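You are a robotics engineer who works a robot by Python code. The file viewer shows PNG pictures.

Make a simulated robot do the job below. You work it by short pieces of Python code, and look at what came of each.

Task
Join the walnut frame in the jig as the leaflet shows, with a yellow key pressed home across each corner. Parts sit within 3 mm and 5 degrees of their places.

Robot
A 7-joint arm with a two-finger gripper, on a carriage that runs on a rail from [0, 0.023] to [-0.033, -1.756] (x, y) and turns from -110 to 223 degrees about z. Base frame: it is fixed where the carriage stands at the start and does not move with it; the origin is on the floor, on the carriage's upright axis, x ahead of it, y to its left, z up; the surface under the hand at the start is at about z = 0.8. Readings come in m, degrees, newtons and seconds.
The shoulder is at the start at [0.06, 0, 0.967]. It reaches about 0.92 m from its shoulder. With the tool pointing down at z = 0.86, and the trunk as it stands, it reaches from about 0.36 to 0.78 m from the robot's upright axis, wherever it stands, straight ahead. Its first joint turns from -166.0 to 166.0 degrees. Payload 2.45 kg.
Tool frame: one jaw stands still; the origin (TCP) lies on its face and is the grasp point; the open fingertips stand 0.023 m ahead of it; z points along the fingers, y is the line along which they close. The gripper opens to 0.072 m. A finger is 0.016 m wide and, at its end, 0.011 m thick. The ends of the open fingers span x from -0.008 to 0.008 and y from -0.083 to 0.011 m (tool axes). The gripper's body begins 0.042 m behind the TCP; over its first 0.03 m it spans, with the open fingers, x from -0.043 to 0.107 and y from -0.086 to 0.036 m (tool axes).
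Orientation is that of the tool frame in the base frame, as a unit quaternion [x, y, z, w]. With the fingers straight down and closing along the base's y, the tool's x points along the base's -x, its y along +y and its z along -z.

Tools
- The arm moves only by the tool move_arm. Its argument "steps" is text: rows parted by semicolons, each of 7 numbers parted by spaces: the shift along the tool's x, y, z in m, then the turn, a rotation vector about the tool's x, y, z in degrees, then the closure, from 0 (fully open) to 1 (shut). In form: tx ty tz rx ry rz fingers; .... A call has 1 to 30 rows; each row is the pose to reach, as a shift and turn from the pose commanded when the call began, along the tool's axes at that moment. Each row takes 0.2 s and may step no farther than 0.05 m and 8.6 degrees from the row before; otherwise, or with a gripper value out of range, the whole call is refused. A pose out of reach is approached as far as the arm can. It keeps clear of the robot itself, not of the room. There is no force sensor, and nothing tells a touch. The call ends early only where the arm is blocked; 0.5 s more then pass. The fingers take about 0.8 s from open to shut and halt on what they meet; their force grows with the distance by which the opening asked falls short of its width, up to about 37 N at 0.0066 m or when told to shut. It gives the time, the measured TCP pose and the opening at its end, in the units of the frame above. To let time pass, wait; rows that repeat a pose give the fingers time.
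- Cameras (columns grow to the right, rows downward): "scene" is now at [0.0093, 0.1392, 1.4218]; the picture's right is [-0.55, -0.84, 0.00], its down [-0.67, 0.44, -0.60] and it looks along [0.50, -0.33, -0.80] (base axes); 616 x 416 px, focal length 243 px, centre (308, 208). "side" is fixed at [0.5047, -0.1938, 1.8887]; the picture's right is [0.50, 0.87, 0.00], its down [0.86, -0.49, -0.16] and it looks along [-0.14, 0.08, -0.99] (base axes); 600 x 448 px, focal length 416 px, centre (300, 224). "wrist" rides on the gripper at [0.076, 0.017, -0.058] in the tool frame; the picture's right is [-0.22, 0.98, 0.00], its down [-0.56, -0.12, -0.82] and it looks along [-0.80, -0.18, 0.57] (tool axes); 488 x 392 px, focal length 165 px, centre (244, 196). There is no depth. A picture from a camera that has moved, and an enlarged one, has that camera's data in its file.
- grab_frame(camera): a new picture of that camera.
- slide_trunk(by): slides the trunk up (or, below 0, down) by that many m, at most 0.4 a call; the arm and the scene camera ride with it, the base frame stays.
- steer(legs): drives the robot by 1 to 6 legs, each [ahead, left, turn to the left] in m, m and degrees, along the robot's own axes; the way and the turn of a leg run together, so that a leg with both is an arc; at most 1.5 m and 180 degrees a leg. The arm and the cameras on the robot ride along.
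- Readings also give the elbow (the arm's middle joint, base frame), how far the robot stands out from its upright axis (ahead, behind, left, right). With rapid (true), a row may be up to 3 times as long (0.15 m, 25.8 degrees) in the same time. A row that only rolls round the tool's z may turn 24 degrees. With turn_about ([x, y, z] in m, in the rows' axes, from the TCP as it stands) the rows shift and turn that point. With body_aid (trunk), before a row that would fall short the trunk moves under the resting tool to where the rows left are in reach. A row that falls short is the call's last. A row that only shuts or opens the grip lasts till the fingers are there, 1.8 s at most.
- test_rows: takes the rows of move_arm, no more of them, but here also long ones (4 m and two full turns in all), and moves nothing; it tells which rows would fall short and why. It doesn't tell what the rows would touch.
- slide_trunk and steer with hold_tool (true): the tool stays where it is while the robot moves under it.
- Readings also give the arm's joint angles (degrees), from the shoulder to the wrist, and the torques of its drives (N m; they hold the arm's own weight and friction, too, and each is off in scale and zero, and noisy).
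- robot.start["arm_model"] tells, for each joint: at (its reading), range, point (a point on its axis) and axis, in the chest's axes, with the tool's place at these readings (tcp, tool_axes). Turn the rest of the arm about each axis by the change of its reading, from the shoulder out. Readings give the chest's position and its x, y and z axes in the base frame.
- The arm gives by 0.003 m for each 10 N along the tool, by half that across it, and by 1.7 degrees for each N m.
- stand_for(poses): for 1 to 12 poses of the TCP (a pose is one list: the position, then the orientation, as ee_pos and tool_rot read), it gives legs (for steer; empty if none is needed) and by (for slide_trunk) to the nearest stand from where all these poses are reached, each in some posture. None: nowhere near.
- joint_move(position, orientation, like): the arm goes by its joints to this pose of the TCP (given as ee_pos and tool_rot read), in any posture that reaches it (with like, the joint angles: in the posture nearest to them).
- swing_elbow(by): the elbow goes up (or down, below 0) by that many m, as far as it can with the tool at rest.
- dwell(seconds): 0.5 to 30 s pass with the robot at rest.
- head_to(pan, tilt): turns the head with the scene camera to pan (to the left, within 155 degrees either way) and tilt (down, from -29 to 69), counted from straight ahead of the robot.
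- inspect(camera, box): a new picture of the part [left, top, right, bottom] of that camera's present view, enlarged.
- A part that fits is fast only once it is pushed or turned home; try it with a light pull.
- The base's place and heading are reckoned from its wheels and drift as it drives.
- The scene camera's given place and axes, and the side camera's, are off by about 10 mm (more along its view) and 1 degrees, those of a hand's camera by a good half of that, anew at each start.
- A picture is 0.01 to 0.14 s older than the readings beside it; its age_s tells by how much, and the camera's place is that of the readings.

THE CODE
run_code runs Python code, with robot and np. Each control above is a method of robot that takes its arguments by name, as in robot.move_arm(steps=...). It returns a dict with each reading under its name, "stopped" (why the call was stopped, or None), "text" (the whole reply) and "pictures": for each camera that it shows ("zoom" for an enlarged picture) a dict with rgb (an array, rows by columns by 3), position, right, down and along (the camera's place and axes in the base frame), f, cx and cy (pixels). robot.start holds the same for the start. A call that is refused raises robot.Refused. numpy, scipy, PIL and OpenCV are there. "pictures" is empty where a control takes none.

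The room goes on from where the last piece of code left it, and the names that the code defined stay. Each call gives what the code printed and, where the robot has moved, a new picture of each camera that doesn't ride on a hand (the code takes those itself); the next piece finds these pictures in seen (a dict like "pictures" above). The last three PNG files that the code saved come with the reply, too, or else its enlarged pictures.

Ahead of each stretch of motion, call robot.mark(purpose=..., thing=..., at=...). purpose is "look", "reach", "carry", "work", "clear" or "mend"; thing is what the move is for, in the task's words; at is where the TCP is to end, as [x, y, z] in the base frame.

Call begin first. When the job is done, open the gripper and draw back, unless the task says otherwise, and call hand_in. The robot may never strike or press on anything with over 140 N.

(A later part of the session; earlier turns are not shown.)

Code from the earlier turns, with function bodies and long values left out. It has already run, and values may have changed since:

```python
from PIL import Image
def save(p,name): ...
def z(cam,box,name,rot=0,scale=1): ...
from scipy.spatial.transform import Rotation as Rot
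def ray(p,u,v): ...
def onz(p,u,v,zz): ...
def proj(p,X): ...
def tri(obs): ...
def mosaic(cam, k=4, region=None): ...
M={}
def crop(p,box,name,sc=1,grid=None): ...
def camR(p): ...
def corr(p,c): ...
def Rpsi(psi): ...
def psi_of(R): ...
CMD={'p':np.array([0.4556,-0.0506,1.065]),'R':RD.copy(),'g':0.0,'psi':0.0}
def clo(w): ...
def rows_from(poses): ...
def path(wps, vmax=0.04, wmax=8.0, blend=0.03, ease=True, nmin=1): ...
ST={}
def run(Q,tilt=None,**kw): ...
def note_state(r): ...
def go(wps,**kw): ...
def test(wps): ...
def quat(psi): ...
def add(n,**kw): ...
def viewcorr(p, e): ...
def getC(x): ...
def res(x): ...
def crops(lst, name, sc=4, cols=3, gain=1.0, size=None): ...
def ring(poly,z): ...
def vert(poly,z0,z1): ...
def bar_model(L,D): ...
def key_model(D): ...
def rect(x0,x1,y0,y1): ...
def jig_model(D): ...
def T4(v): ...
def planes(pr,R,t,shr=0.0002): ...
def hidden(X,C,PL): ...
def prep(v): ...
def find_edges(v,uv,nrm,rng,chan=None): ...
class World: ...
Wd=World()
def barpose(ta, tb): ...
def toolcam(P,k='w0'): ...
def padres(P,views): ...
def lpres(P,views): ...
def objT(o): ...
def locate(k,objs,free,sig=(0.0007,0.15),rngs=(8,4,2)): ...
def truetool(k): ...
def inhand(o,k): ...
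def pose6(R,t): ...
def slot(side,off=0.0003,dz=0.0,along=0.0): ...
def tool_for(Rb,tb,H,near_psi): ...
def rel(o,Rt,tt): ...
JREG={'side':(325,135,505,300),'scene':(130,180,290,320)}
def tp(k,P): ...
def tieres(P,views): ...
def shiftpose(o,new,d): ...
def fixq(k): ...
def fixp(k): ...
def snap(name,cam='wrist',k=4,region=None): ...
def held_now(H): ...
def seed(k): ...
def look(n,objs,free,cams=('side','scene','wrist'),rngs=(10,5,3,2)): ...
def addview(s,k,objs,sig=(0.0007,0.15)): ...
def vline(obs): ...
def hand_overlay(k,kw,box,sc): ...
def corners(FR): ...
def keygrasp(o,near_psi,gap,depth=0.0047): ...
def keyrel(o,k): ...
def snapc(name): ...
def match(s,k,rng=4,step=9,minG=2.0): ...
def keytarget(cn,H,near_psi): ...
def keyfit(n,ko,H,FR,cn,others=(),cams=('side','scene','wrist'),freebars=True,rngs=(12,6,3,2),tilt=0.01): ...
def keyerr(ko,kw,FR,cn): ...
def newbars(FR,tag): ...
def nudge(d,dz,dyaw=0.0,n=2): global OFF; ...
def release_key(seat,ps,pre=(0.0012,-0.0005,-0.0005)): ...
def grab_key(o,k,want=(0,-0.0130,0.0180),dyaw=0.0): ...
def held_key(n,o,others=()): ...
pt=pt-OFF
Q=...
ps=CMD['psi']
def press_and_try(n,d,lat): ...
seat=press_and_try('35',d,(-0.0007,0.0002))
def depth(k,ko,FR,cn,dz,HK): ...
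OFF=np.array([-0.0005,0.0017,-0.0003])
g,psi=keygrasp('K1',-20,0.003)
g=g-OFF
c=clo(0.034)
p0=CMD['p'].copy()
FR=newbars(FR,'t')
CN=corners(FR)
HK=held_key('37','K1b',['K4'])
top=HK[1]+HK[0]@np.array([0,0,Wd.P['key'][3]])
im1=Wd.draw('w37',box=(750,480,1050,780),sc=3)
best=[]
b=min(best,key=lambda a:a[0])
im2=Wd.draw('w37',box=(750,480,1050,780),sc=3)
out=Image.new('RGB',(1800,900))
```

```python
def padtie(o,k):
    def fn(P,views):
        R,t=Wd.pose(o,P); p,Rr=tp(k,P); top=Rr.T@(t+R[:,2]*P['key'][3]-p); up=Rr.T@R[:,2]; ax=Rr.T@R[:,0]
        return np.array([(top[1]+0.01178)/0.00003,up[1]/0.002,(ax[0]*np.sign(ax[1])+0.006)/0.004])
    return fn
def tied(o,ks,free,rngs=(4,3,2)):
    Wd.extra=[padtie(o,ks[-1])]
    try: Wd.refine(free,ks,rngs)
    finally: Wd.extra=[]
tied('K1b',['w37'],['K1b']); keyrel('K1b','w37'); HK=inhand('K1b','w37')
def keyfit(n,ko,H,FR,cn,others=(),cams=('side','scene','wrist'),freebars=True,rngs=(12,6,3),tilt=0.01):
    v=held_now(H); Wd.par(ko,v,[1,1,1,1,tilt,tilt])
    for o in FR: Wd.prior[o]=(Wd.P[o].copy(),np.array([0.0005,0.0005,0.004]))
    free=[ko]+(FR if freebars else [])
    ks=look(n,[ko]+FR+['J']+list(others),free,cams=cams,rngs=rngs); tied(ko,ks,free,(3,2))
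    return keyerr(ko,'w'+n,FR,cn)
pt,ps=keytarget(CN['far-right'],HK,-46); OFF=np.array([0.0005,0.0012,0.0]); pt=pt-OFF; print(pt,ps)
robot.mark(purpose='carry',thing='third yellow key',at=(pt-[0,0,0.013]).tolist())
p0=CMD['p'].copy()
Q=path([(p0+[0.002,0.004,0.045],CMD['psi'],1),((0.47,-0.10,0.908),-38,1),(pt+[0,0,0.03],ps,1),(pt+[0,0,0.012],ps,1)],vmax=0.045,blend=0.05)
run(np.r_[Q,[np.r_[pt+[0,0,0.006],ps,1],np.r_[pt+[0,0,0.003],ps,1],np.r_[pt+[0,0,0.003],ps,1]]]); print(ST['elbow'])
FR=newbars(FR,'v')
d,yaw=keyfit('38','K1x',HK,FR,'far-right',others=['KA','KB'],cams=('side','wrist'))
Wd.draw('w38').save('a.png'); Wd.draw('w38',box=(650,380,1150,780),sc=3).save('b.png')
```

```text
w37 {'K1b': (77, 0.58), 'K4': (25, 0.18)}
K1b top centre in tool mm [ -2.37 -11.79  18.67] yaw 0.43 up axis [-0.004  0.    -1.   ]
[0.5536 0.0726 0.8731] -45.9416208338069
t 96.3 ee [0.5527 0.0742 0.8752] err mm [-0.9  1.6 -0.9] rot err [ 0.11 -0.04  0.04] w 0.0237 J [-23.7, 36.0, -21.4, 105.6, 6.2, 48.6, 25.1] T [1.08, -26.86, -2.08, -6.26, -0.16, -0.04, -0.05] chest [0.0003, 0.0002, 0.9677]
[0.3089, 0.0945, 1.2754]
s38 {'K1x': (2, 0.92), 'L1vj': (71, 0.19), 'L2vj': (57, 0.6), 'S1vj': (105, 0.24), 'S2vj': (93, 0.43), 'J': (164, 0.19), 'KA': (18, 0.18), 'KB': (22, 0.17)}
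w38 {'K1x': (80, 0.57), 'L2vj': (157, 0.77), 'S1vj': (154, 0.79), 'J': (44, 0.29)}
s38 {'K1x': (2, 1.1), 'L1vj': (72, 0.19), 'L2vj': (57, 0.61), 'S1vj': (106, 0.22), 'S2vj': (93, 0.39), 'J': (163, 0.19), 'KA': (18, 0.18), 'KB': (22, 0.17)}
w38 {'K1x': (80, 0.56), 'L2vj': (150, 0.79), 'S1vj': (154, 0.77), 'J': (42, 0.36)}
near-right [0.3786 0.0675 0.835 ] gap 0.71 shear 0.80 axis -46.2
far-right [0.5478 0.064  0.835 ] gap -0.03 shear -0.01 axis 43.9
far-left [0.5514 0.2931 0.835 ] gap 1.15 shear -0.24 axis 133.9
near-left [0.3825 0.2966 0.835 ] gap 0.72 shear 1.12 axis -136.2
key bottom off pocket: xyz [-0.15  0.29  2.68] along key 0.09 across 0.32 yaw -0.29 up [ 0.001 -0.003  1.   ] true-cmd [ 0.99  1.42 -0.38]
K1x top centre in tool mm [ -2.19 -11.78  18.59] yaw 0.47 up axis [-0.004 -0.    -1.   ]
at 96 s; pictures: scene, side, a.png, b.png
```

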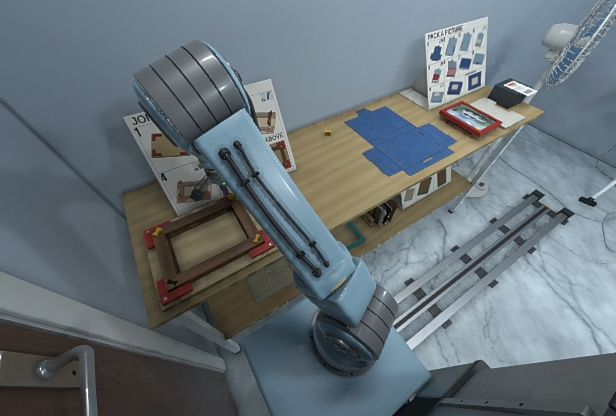

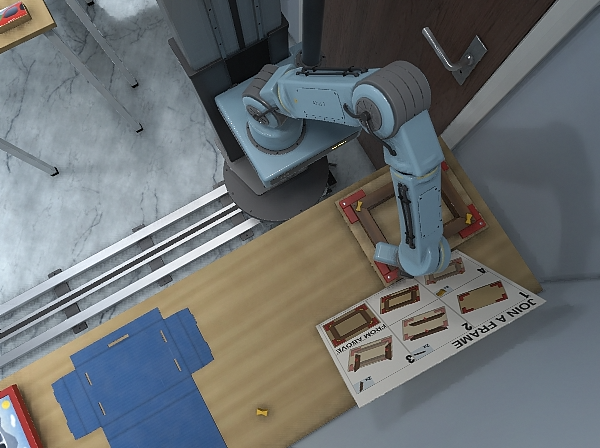

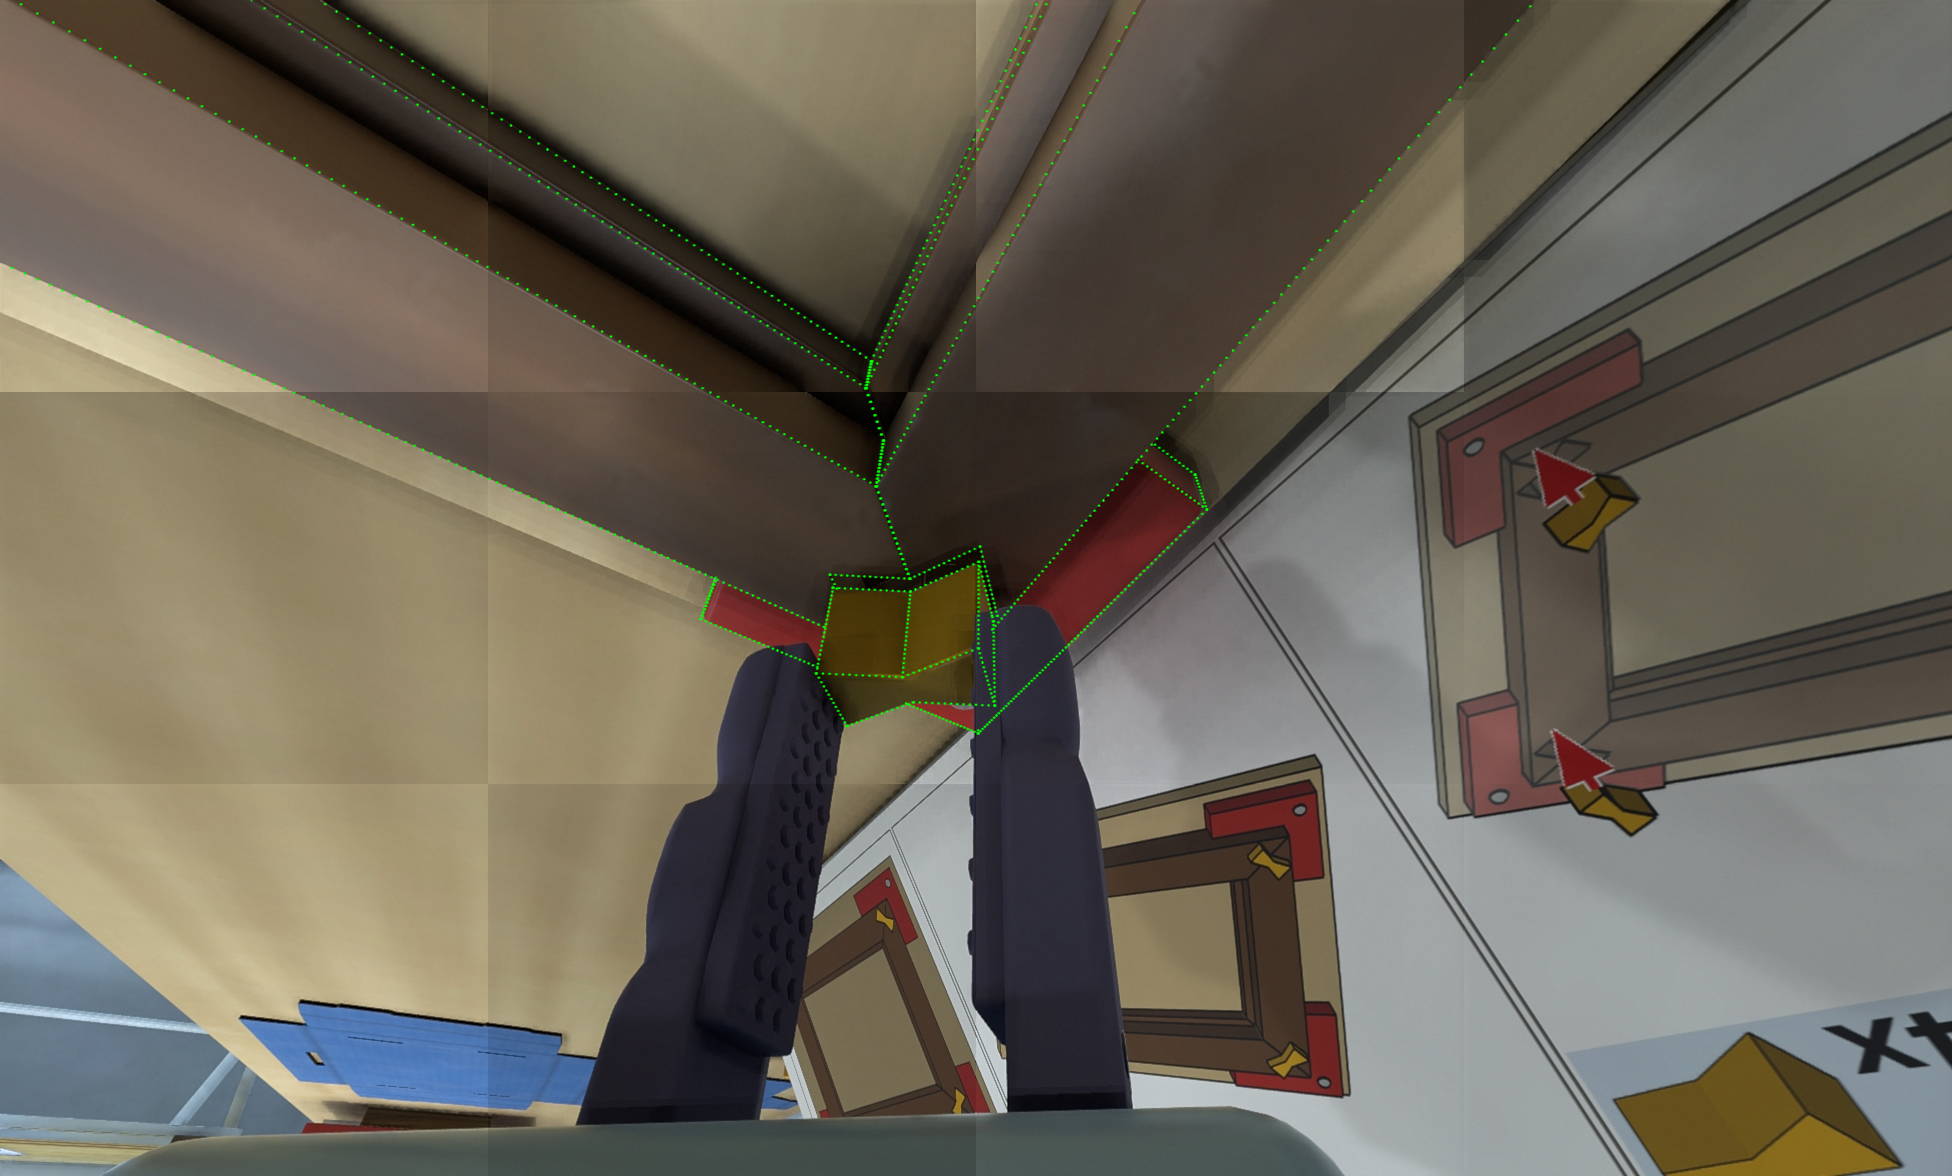

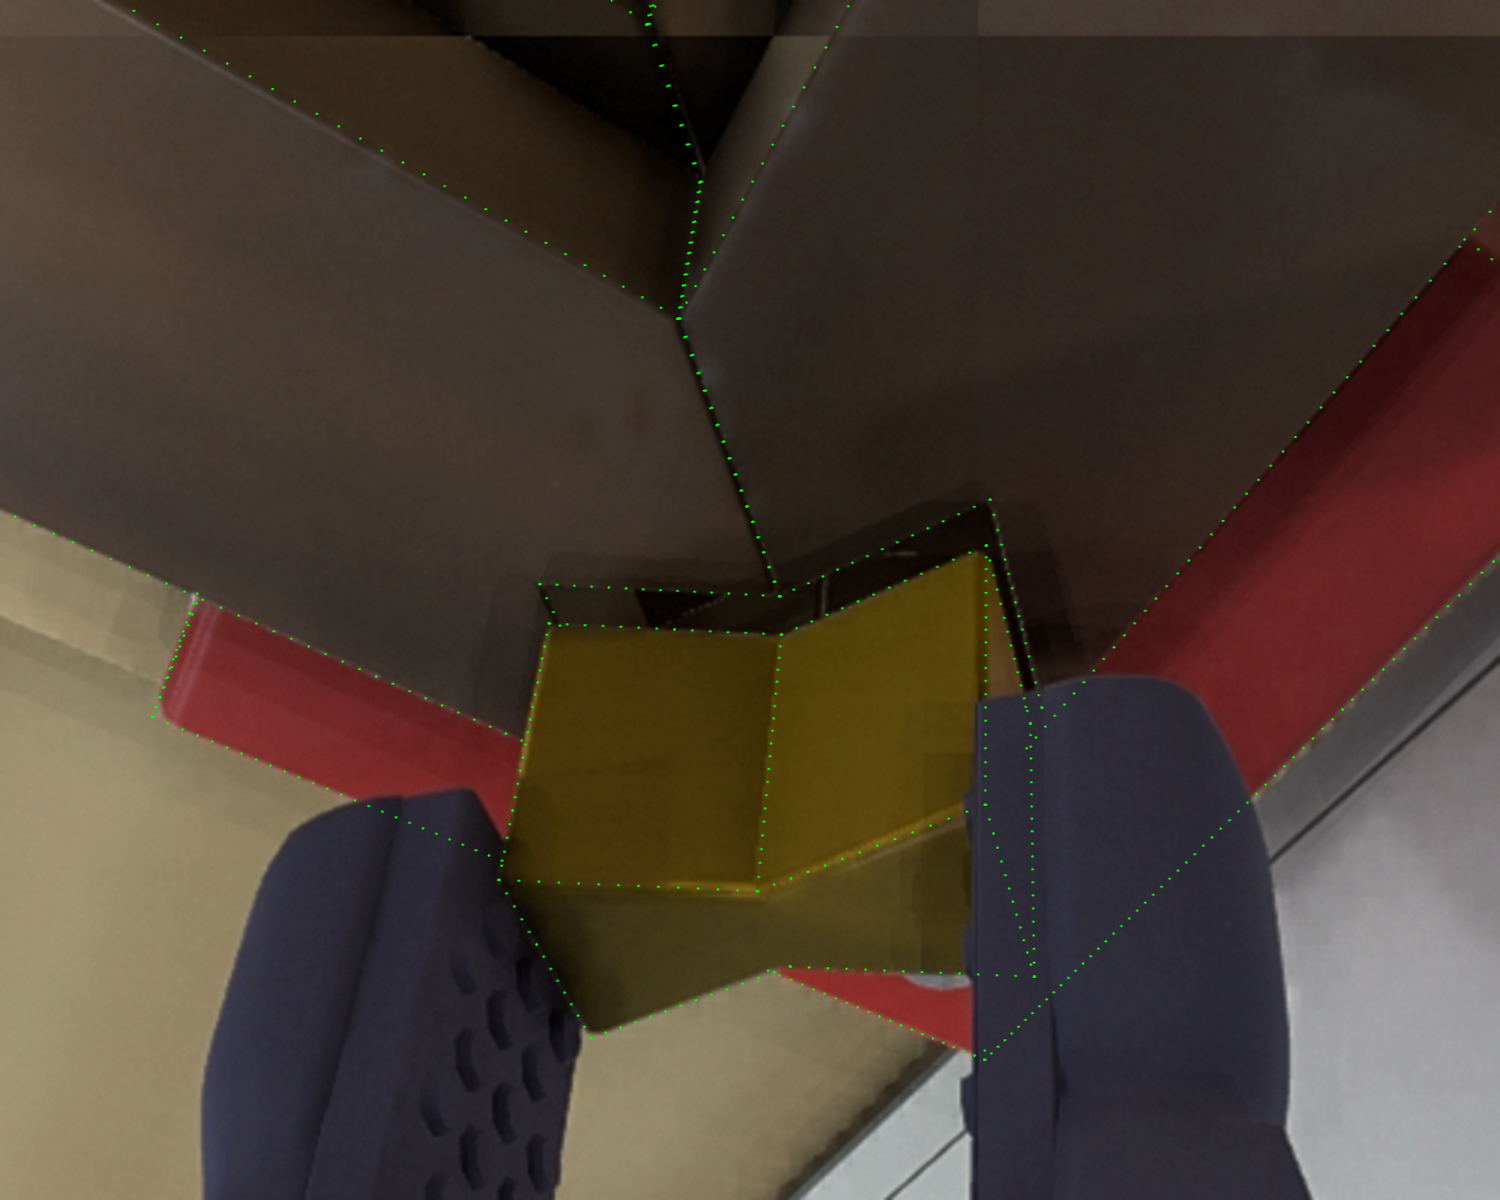

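```python
HK=inhand('K1x','w38')
robot.mark(purpose='work',thing='third yellow key',at=(CMD['p']-[0,0,0.016]).tolist())
OFF=truetool('w38')[0]-CMD['p']; p0=CMD['p'].copy(); ps=CMD['psi']
run([np.r_[p0+[0,-0.0002,-z_],ps,1] for z_ in(0.0012,0.0025,0.0038,0.0052,0.0066)])
d,yaw=keyfit('39','K1y',HK,FR,'far-right',cams=('wrist',),freebars=False,rngs=(10,5,3),tilt=0.004)
Wd.draw('w39',box=(650,380,1150,780),sc=2.4,gain=1.8).save('b.png')
```

```text
t 97.5 ee [0.5539 0.0729 0.8698] err mm [0.3 0.5 0.3] rot err [ 0.11 -0.04  0.04] w 0.0237 J [-23.4, 36.6, -21.1, 105.9, 6.8, 47.7, 25.0] T [1.42, -27.14, -1.86, -6.33, -0.12, -0.05, -0.17] chest [0.0004, 0.0002, 0.9677]
w39 {'K1y': (51, 0.77), 'L2vj': (150, 0.49), 'S1vj': (149, 0.81), 'J': (47, 0.25)}
w39 {'K1y': (52, 0.84), 'L2vj': (147, 0.47), 'S1vj': (121, 0.54), 'J': (47, 0.25)}
near-right [0.3786 0.0675 0.835 ] gap 0.71 shear 0.80 axis -46.2
far-right [0.5478 0.064  0.835 ] gap -0.03 shear -0.01 axis 43.9
far-left [0.5514 0.2931 0.835 ] gap 1.15 shear -0.24 axis 133.9
near-left [0.3825 0.2966 0.835 ] gap 0.72 shear 1.12 axis -136.2
key bottom off pocket: xyz [-0.37  0.26 -2.92] along key -0.08 across 0.44 yaw 0.04 up [-0.001 -0.007  1.   ] true-cmd [0.73 1.35 0.73]
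K1y top centre in tool mm [ -2.07 -11.78  18.63] yaw 0.37 up axis [-0.004  0.001 -1.   ]
at 98 s; pictures: scene, side, b.png
```

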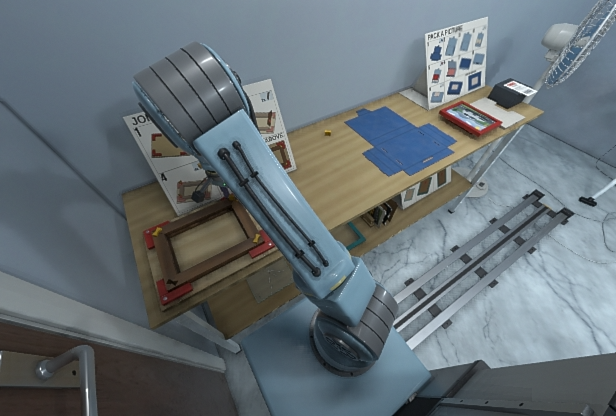

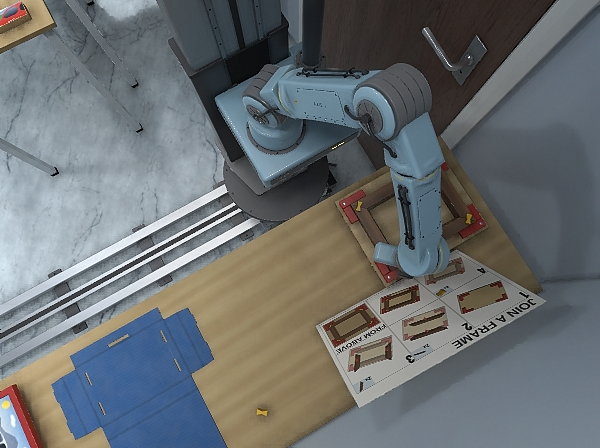

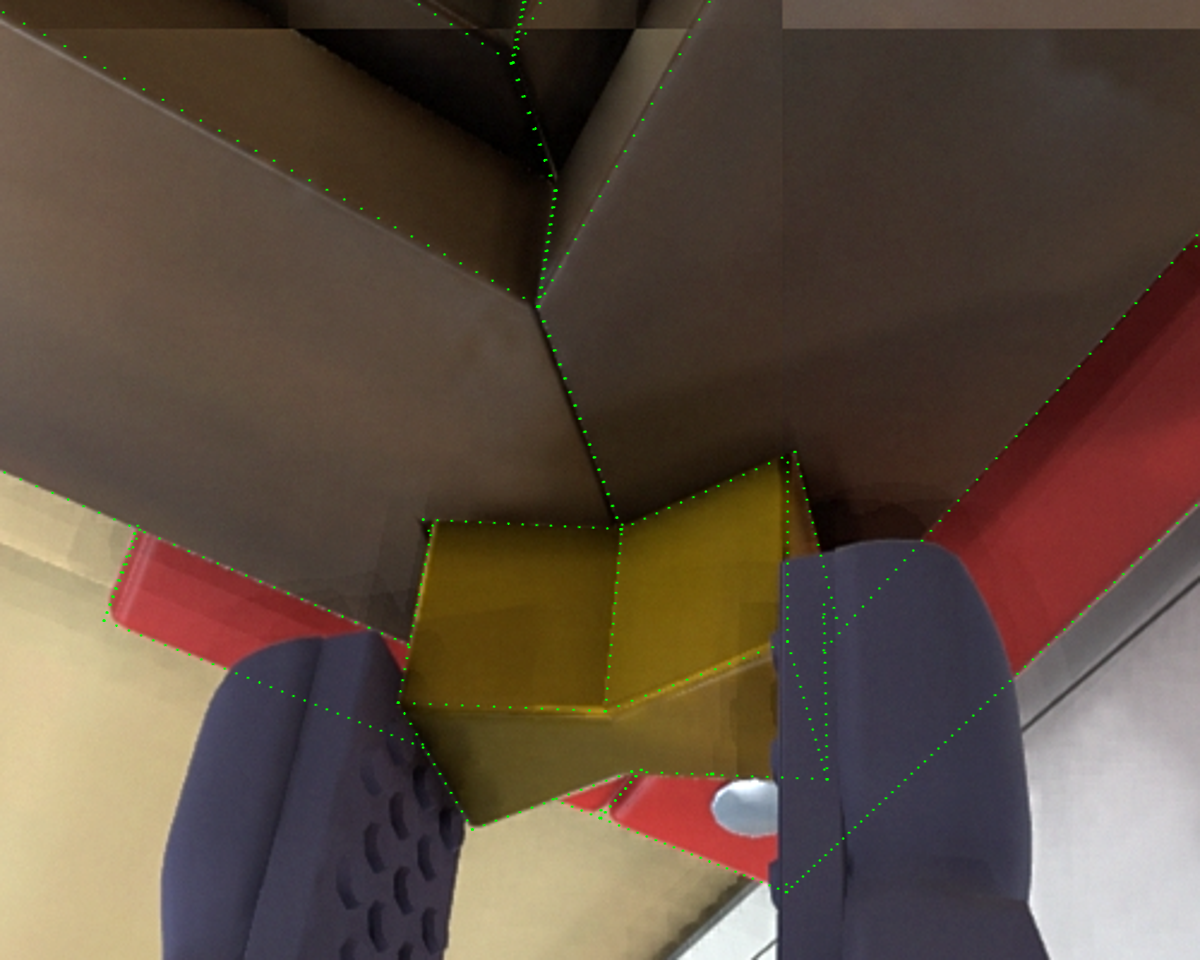

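```python
seat=press_and_try('40',d+[0,0,-0.0004],(0.0002,-0.0002))
depth('w40a','K1z',FR,'far-right',0,HK)
crops([('w40a',900,580,170),('w40b',900,580,170)],'a.png',2.6,2,2.2)
```

```text
t 98.8 ee [0.5537 0.0727 0.8594] err mm [-0.1  0.5  7.4] rot err [-0.11  0.04 -0.21] w 0.0237 J [-23.2, 37.9, -20.8, 105.9, 7.6, 46.3, 25.2] T [1.64, -15.65, -1.62, -1.56, -0.23, -0.52, -0.12] chest [-0.0009, 0.0007, 0.9689]
t 99.9 ee [0.5532 0.0736 0.8616] err mm [-0.6  1.4 -0.7] rot err [ 0.27 -0.24 -0.06] w 0.0237 J [-23.1, 37.2, -20.7, 106.2, 7.7, 46.2, 25.0] T [0.55, -28.57, -2.57, -7.0, -0.15, -0.14, -0.05] chest [-0.0008, 0.0003, 0.9683]
w40a {'K1z': (39, 0.58), 'L2vj': (140, 0.3), 'S1vj': (143, 0.64), 'J': (51, 0.39)}
key bottom under frame top mm 13.261319512414381
K1z top centre in tool mm [ -1.65 -11.38  17.87] yaw 2.18 up axis [-0.007 -0.004 -1.   ]
at 100 s; pictures: scene, side, a.png
```

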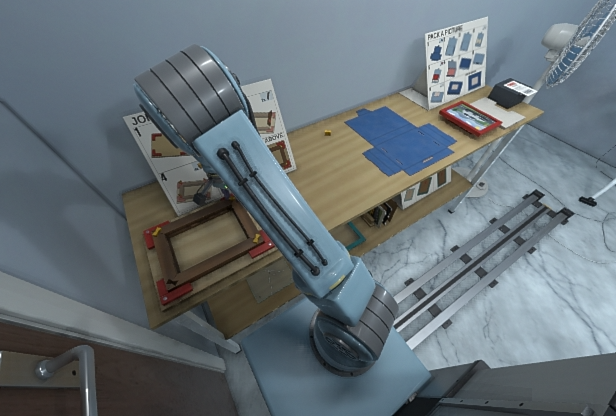

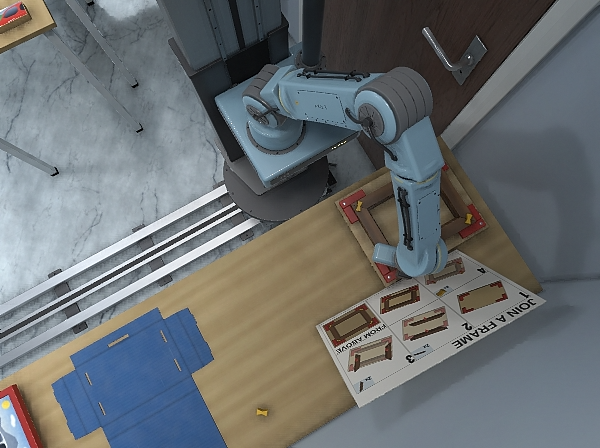

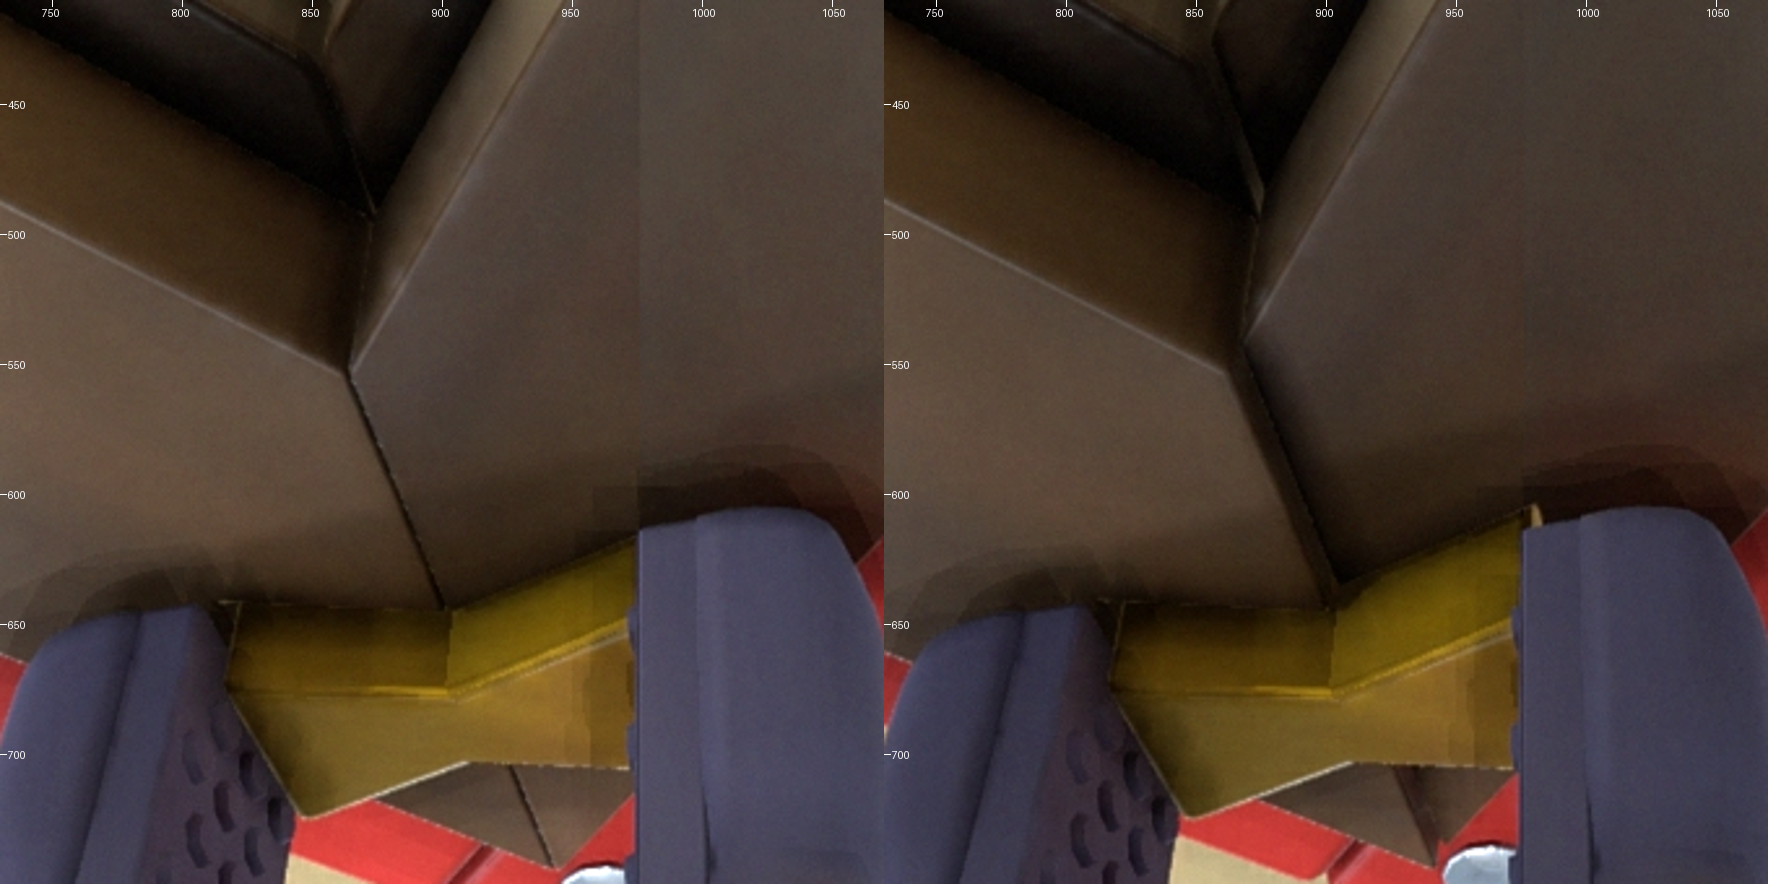

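```python
release_key(seat,CMD['psi'])
Wd.par('KC',Wd.P['K1z'],[1,1,1,1,0.005,0.005])
g,psi=keygrasp('K4',-39,0.003); c=clo(0.034); print(g,psi)
robot.mark(purpose='reach',thing='fourth yellow key',at=g.tolist())
go([(CMD['p']+[-0.004,-0.012,0.028],CMD['psi'],c)],vmax=0.02)
before=dict(ST)
r=robot.steer(legs=[[-0.0037,-0.2,0]]); print(r['text'])
for k in['robot x, y, heading','chest position','ee_pos','tool_rot','chest axes']: print(k,before[k],r[k])
```

```text
t 100.6 ee [0.5519 0.0719 0.859 ] err mm [-1.9 -0.3  0. ] rot err [ 0.11 -0.04 -0.11] w 0.0237 J [-23.0, 37.6, -20.6, 106.1, 7.7, 46.2, 25.0] T [1.46, -27.02, -2.0, -6.25, -0.08, -0.16, -0.12] chest [-0.0008, 0.0003, 0.9683]
t 101.8 ee [0.5544 0.0739 0.8738] err mm [-0.8  0.3  0.8] rot err [ 0.21 -0.09 -0.11] w 0.0335 J [-23.6, 36.4, -21.2, 105.5, 6.4, 48.3, 25.1] T [0.83, -25.92, -1.9, -6.83, -0.24, 0.06, -0.17] chest [-0.0009, 0.0002, 0.9683]
[ 0.6972 -0.3914  0.8385] -39.12502736841559
t 102.7 ee [0.5518 0.0624 0.8992] err mm [ 0.6  0.8 -1.8] rot err [ 0.11 -0.04 -0.11] w 0.0335 J [-23.3, 33.4, -22.2, 105.2, 3.7, 51.9, 24.2] T [0.7, -25.49, -2.03, -7.08, -0.17, 0.06, -0.06] chest [-0.0006, 0.0004, 0.9683]
t: 104.5
ee_pos: [0.5465, -0.1328, 0.8997]
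tool_rot: [0.389, 0.921, 0.001, 0.001]
grip_width: 0.0335
joint angles: [-23.3, 33.4, -22.2, 105.3, 3.8, 51.9, 24.2]
joint torques: [0.96, -25.76, -2.25, -6.85, -0.25, 0.01, -0.13]
elbow: [0.2935, -0.1086, 1.2874]
trunk travel left (down, up): [-0.45, 0.14]
robot x, y, heading: [-0.0049, -0.1986, 0.4]
stands out: [0.608, 0.228, 0.434, 1.771]
chest position: [-0.0032, -0.1981, 0.9681]
chest axes: [[1.0, 0.0046, -0.0001], [-0.0046, 1.0, -0.0001], [0.0001, 0.0001, 1.0]]
head pan, tilt: [-33.3, 53.3]
robot x, y, heading [-0.0025, 0.003, -0.1] [-0.0049, -0.1986, 0.4]
chest position [-0.0006, 0.0004, 0.9683] [-0.0032, -0.1981, 0.9681]
ee_pos [0.5518, 0.0624, 0.8992] [0.5465, -0.1328, 0.8997]
tool_rot [0.391, 0.92, 0.001, 0.0] [0.389, 0.921, 0.001, 0.001]
chest axes [[1.0, 0.0, -0.0002], [0.0, 1.0, -0.0001], [0.0002, 0.0001, 1.0]] [[1.0, 0.0046, -0.0001], [-0.0046, 1.0, -0.0001], [0.0001, 0.0001, 1.0]]
at 105 s; pictures: scene, side
```

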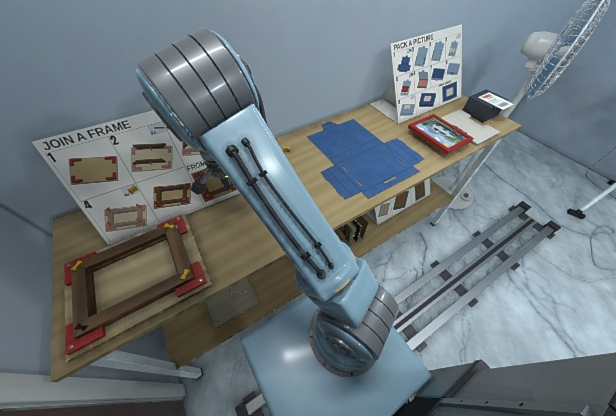

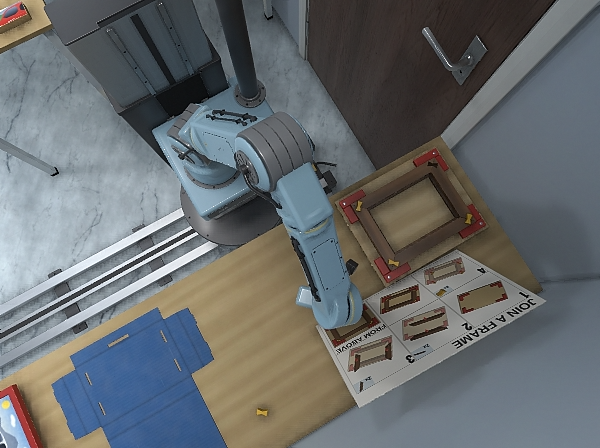

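```python
dth=np.degrees(0.0046); Rz=Rot.from_euler('z',dth,degrees=True).as_matrix()
CMD['p']=np.array([-0.0032,-0.1981,0])+Rz@(CMD['p']-np.array([-0.0006,0.0004,0])); CMD['psi']+=dth; CMD['R']=Rpsi(CMD['psi']); note_state(r)
FR=newbars(FR,'w'); KS=['KA','KB','KC']
snap('s41','side',6,JREG['side']); Wd.addview('s41',FR+KS+['J'])
snap('h41','scene',6,(55,205,225,365)); Wd.addview('h41',FR+KS+['J']); Wd.prior['e_h41']=(np.zeros(6),np.array([0.004]*3+[0.008]*3))
for rr in(14,8,4,2): Wd.match('h41',rr); Wd.fit([],['h41'],verbose=False)
Wd.refine(FR+KS,['s41','h41'],(5,3,2)); CN=corners(FR); Wd.show(['e_h41'])
for k,cn in zip(KS,['near-right','far-left','far-right']): print(k,(Wd.P[k][:3]-CN[cn][0])*1000)
c_=Wd.cam('h41'); n_=corr(M['h41'],Wd.P['scene']); dR=camR(c_)@camR(n_).T; print('base turn error deg',Rot.from_matrix(dR).as_rotvec(degrees=True),'shift',(c_['position']-n_['position'])*1000)
def fixbase(P): return c_['position']+dR@(np.array(P)-n_['position'])
print('true minus read at hand',(fixbase(CMD['p'])-CMD['p'])*1000,'at key',(fixbase(g)-g)*1000)
Wd.draw('h41').save('a.png')
crops([('s41',200,425,60),('s41',410,770,60),('s41',650,170,60),('s41',865,500,60)],'b.png',5,2,1.5)
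```

```text
t 104.5 ee [ 0.5465 -0.1328  0.8997] err mm [-1.8  1.6 -1.3] rot err [ 0.06 -0.15 -0.12] w 0.0335 J [-23.3, 33.4, -22.2, 105.3, 3.8, 51.9, 24.2] T [0.96, -25.76, -2.25, -6.85, -0.25, 0.01, -0.13] chest [-0.0032, -0.1981, 0.9681]
s41 {'L1wj': (160, 0.16), 'L2wj': (158, 0.68), 'S1wj': (146, 0.26), 'S2wj': (161, 0.59), 'KA': (18, 0.15), 'KB': (22, 0.17), 'KC': (18, 0.22), 'J': (234, 0.2)}
h41 {'L1wj': (123, 0.24), 'L2wj': (139, 0.43), 'S1wj': (130, 0.22), 'S2wj': (150, 0.34), 'KA': (22, 0.32), 'KB': (24, 0.29), 'KC': (18, 0.29), 'J': (252, 0.25)}
near-right [0.3781 0.0676 0.835 ] gap 0.42 shear 0.17 axis -46.2
far-right [0.5472 0.0641 0.835 ] gap 0.55 shear 0.01 axis 43.8
far-left [0.5514 0.2932 0.835 ] gap 1.17 shear 0.18 axis 133.8
near-left [0.3824 0.2967 0.835 ] gap 0.45 shear 0.97 axis -136.2
e_h41 [ 0.71  1.15 -0.36  0.85 -0.2   0.76] +- [0.36 0.43 0.48 0.51 0.65 0.38]
KA [  0.2493  -0.0058 -13.5381]
KB [  0.5167  -0.1342 -13.2633]
KC [  0.0052  -0.0946 -13.3929]
base turn error deg [ 0.0034 -0.06   -0.0279] shift [-1.3397  0.0243 -0.4046]
true minus read at hand [-0.825  -0.2054  0.1517] at key [-0.8848 -0.2742  0.2926]
at 105 s; pictures: a.png, b.png
```

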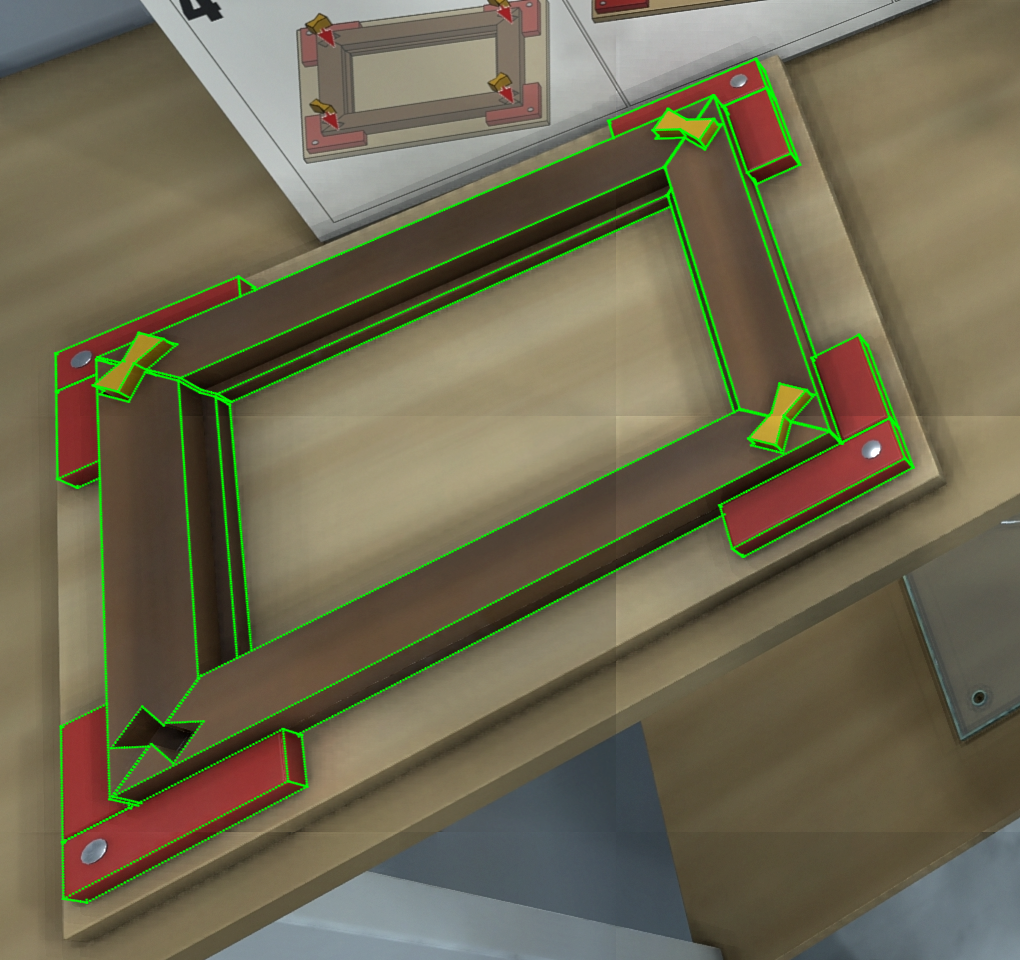

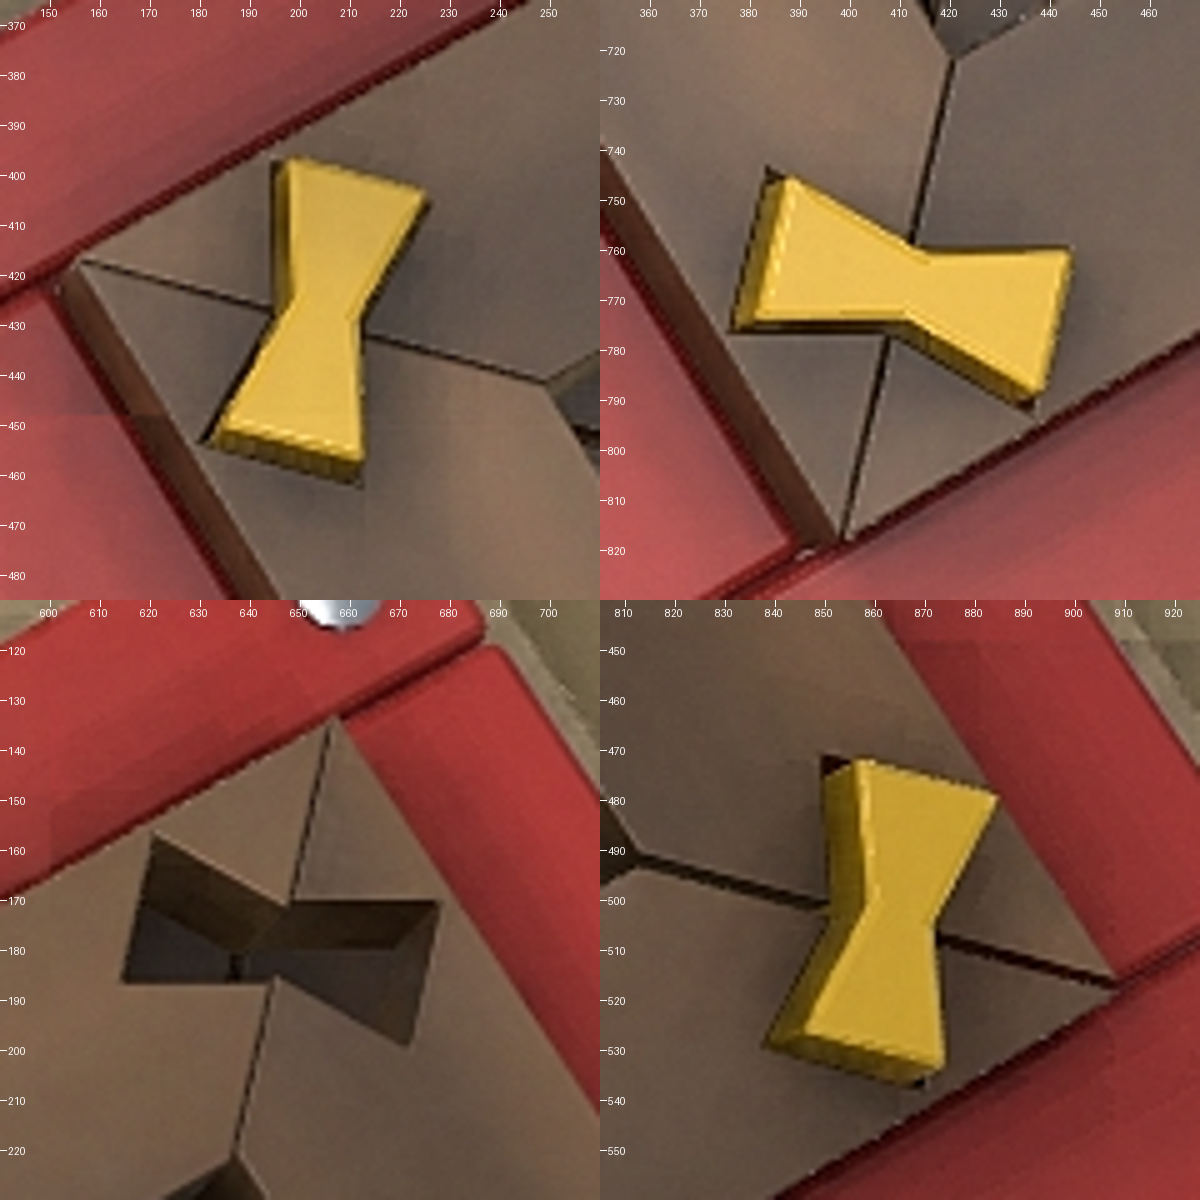

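```python
OFF=np.array([-0.0012,0.0014,-0.0005])
g,psi=keygrasp('K4',-39,0.003); g=g-OFF; c=clo(0.034)
wps=[((0.565,-0.275,0.90),-43,c),(g+[-0.012,0.006,0.05],psi,c),(g+[0,0,0.026],psi,c),(g+[0,0,0.014],psi,c)]
test(wps)
robot.mark(purpose='reach',thing='fourth yellow key',at=g.tolist())
Q=path(wps,blend=0.05,vmax=0.04); run(np.r_[Q,Q[-1:]])
Wd.par('K4a',Wd.P['K4'])
snap('w42'); Wd.addview('w42',['K4a'],(0.0015,0.15)); Wd.P['e_w42'][:3]=CMD['p']+OFF-M['w42']['ee']
for rr in(24,14,8,4,2): Wd.match('w42',rr); Wd.fit([],['w42'],verbose=False)
Wd.prior['K4a']=(Wd.P['K4'].copy(),np.array([0.0005,0.0005,0.02])); Wd.refine(['K4a'],['w42'],(3,2))
keyrel('K4a','w42'); print((truetool('w42')[0]-CMD['p'])*1000)
Wd.draw('w42',box=(400,300,1400,1100)).save('a.png')
```

```text
every row is in reach
t 107.2 ee [ 0.6984 -0.3915  0.8493] err mm [-0.   1.3 -3.7] rot err [-0.08 -0.22 -0.28] w 0.0335 J [9.3, 59.0, -17.4, 59.9, -4.2, 74.4, -7.3] T [0.52, -37.99, -2.0, -8.09, -0.22, -0.2, -0.08] chest [-0.0028, -0.199, 0.9672]
w42 {'K4a': (100, 0.65)}
K4a top centre in tool mm [ -0.67 -16.17  30.55] yaw -0.74 up axis [-0.001  0.001 -1.   ]
[-1.0575  2.3595 -1.8297]
at 107 s; pictures: scene, side, a.png
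```

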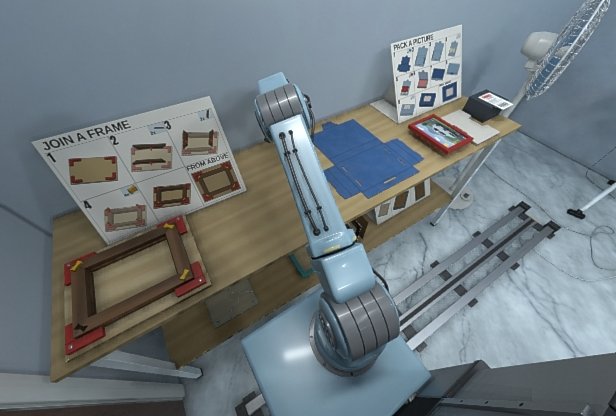

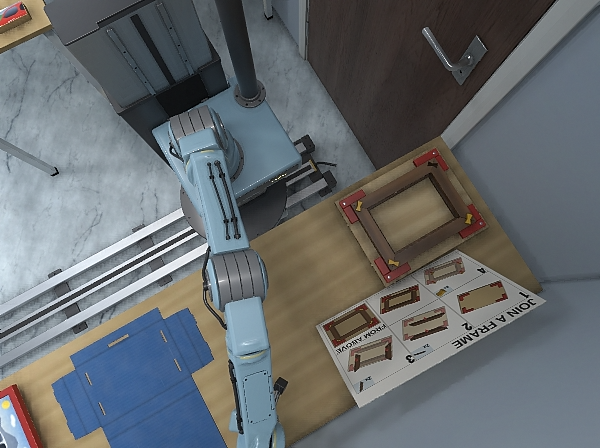

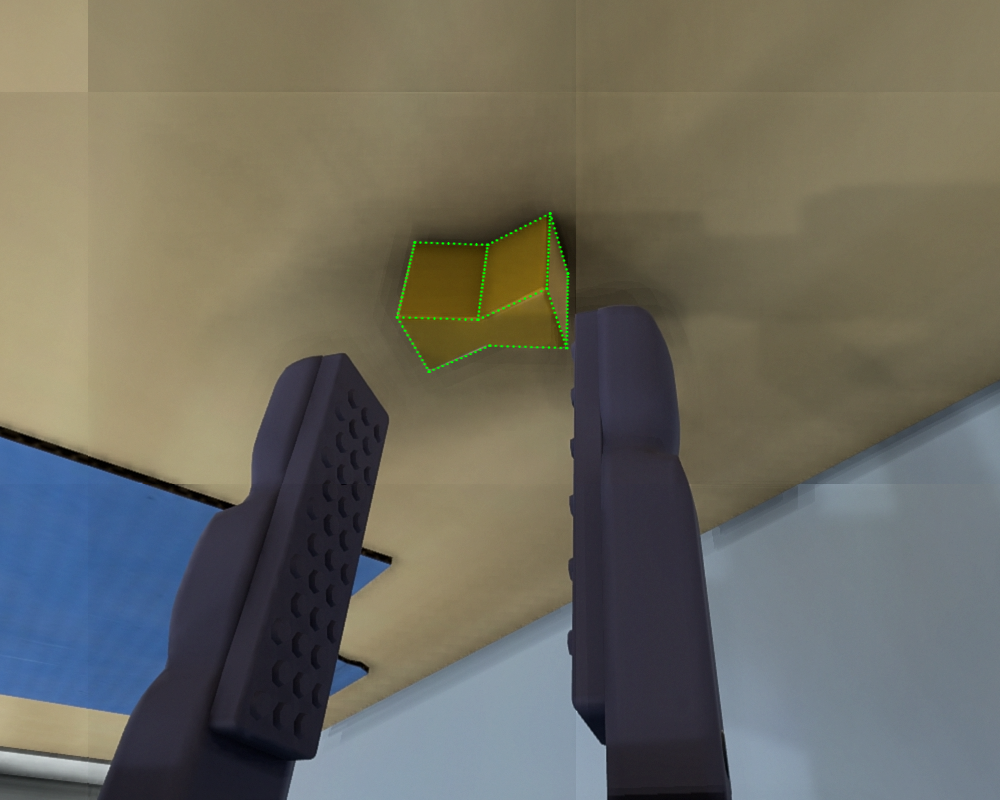

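```python
grab_key('K4a','w42',want=(0,-0.0132,0.0174))
HK=held_key('43','K4b'); tied('K4b',['w43'],['K4b']); keyrel('K4b','w43'); HK=inhand('K4b','w43')
Wd.draw('w43',box=(750,480,1050,780),sc=3).save('a.png')
pt,ps=keytarget(CN['near-left'],HK,134); OFF=np.array([-0.0005,0.001,0.0]); pt=pt-OFF; print(pt,ps)
p0=CMD['p'].copy()
Q=path([(p0+[-0.006,0.002,0.045],CMD['psi'],1),((0.50,-0.29,0.91),5,1),((0.44,0.02,0.91),75,1),(pt+[0.002,-0.004,0.03],ps,1),(pt+[0,0,0.012],ps,1)],vmax=0.045,blend=0.05)
Q=np.r_[Q,[np.r_[pt+[0,0,0.006],ps,1],np.r_[pt+[0,0,0.003],ps,1],np.r_[pt+[0,0,0.003],ps,1]]]; print(len(Q))
print(robot.test_rows(steps=rows_from([(a[:3],Rpsi(a[3]),1) for a in Q[:30]]))['text'])
```

```text
K4a top centre in tool mm [ -0.67 -16.17  30.55] yaw -0.74 up axis [-0.001  0.001 -1.   ]
t 108.9 ee [ 0.6954 -0.3931  0.8391] err mm [-1.7  2.4 -0.8] rot err [-0.08 -0.22 -0.28] w 0.0235 J [9.6, 59.6, -17.1, 60.7, -3.4, 72.7, -7.1] T [0.92, -37.18, -2.21, -8.3, -0.24, -0.04, -0.09] chest [-0.0029, -0.199, 0.9672]
w43 {'K4b': (85, 0.57)}
K4b top centre in tool mm [ -0.61 -12.11  18.53] yaw 0.93 up axis [-0.    -0.001 -1.   ]
w43 {'K4b': (84, 0.48)}
K4b top centre in tool mm [ -0.15 -11.78  17.89] yaw 0.41 up axis [-0. -0. -1.]
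[0.3746 0.2874 0.8723] 134.00186173194206
28
every row is in reach
at 109 s; pictures: scene, side, a.png
```

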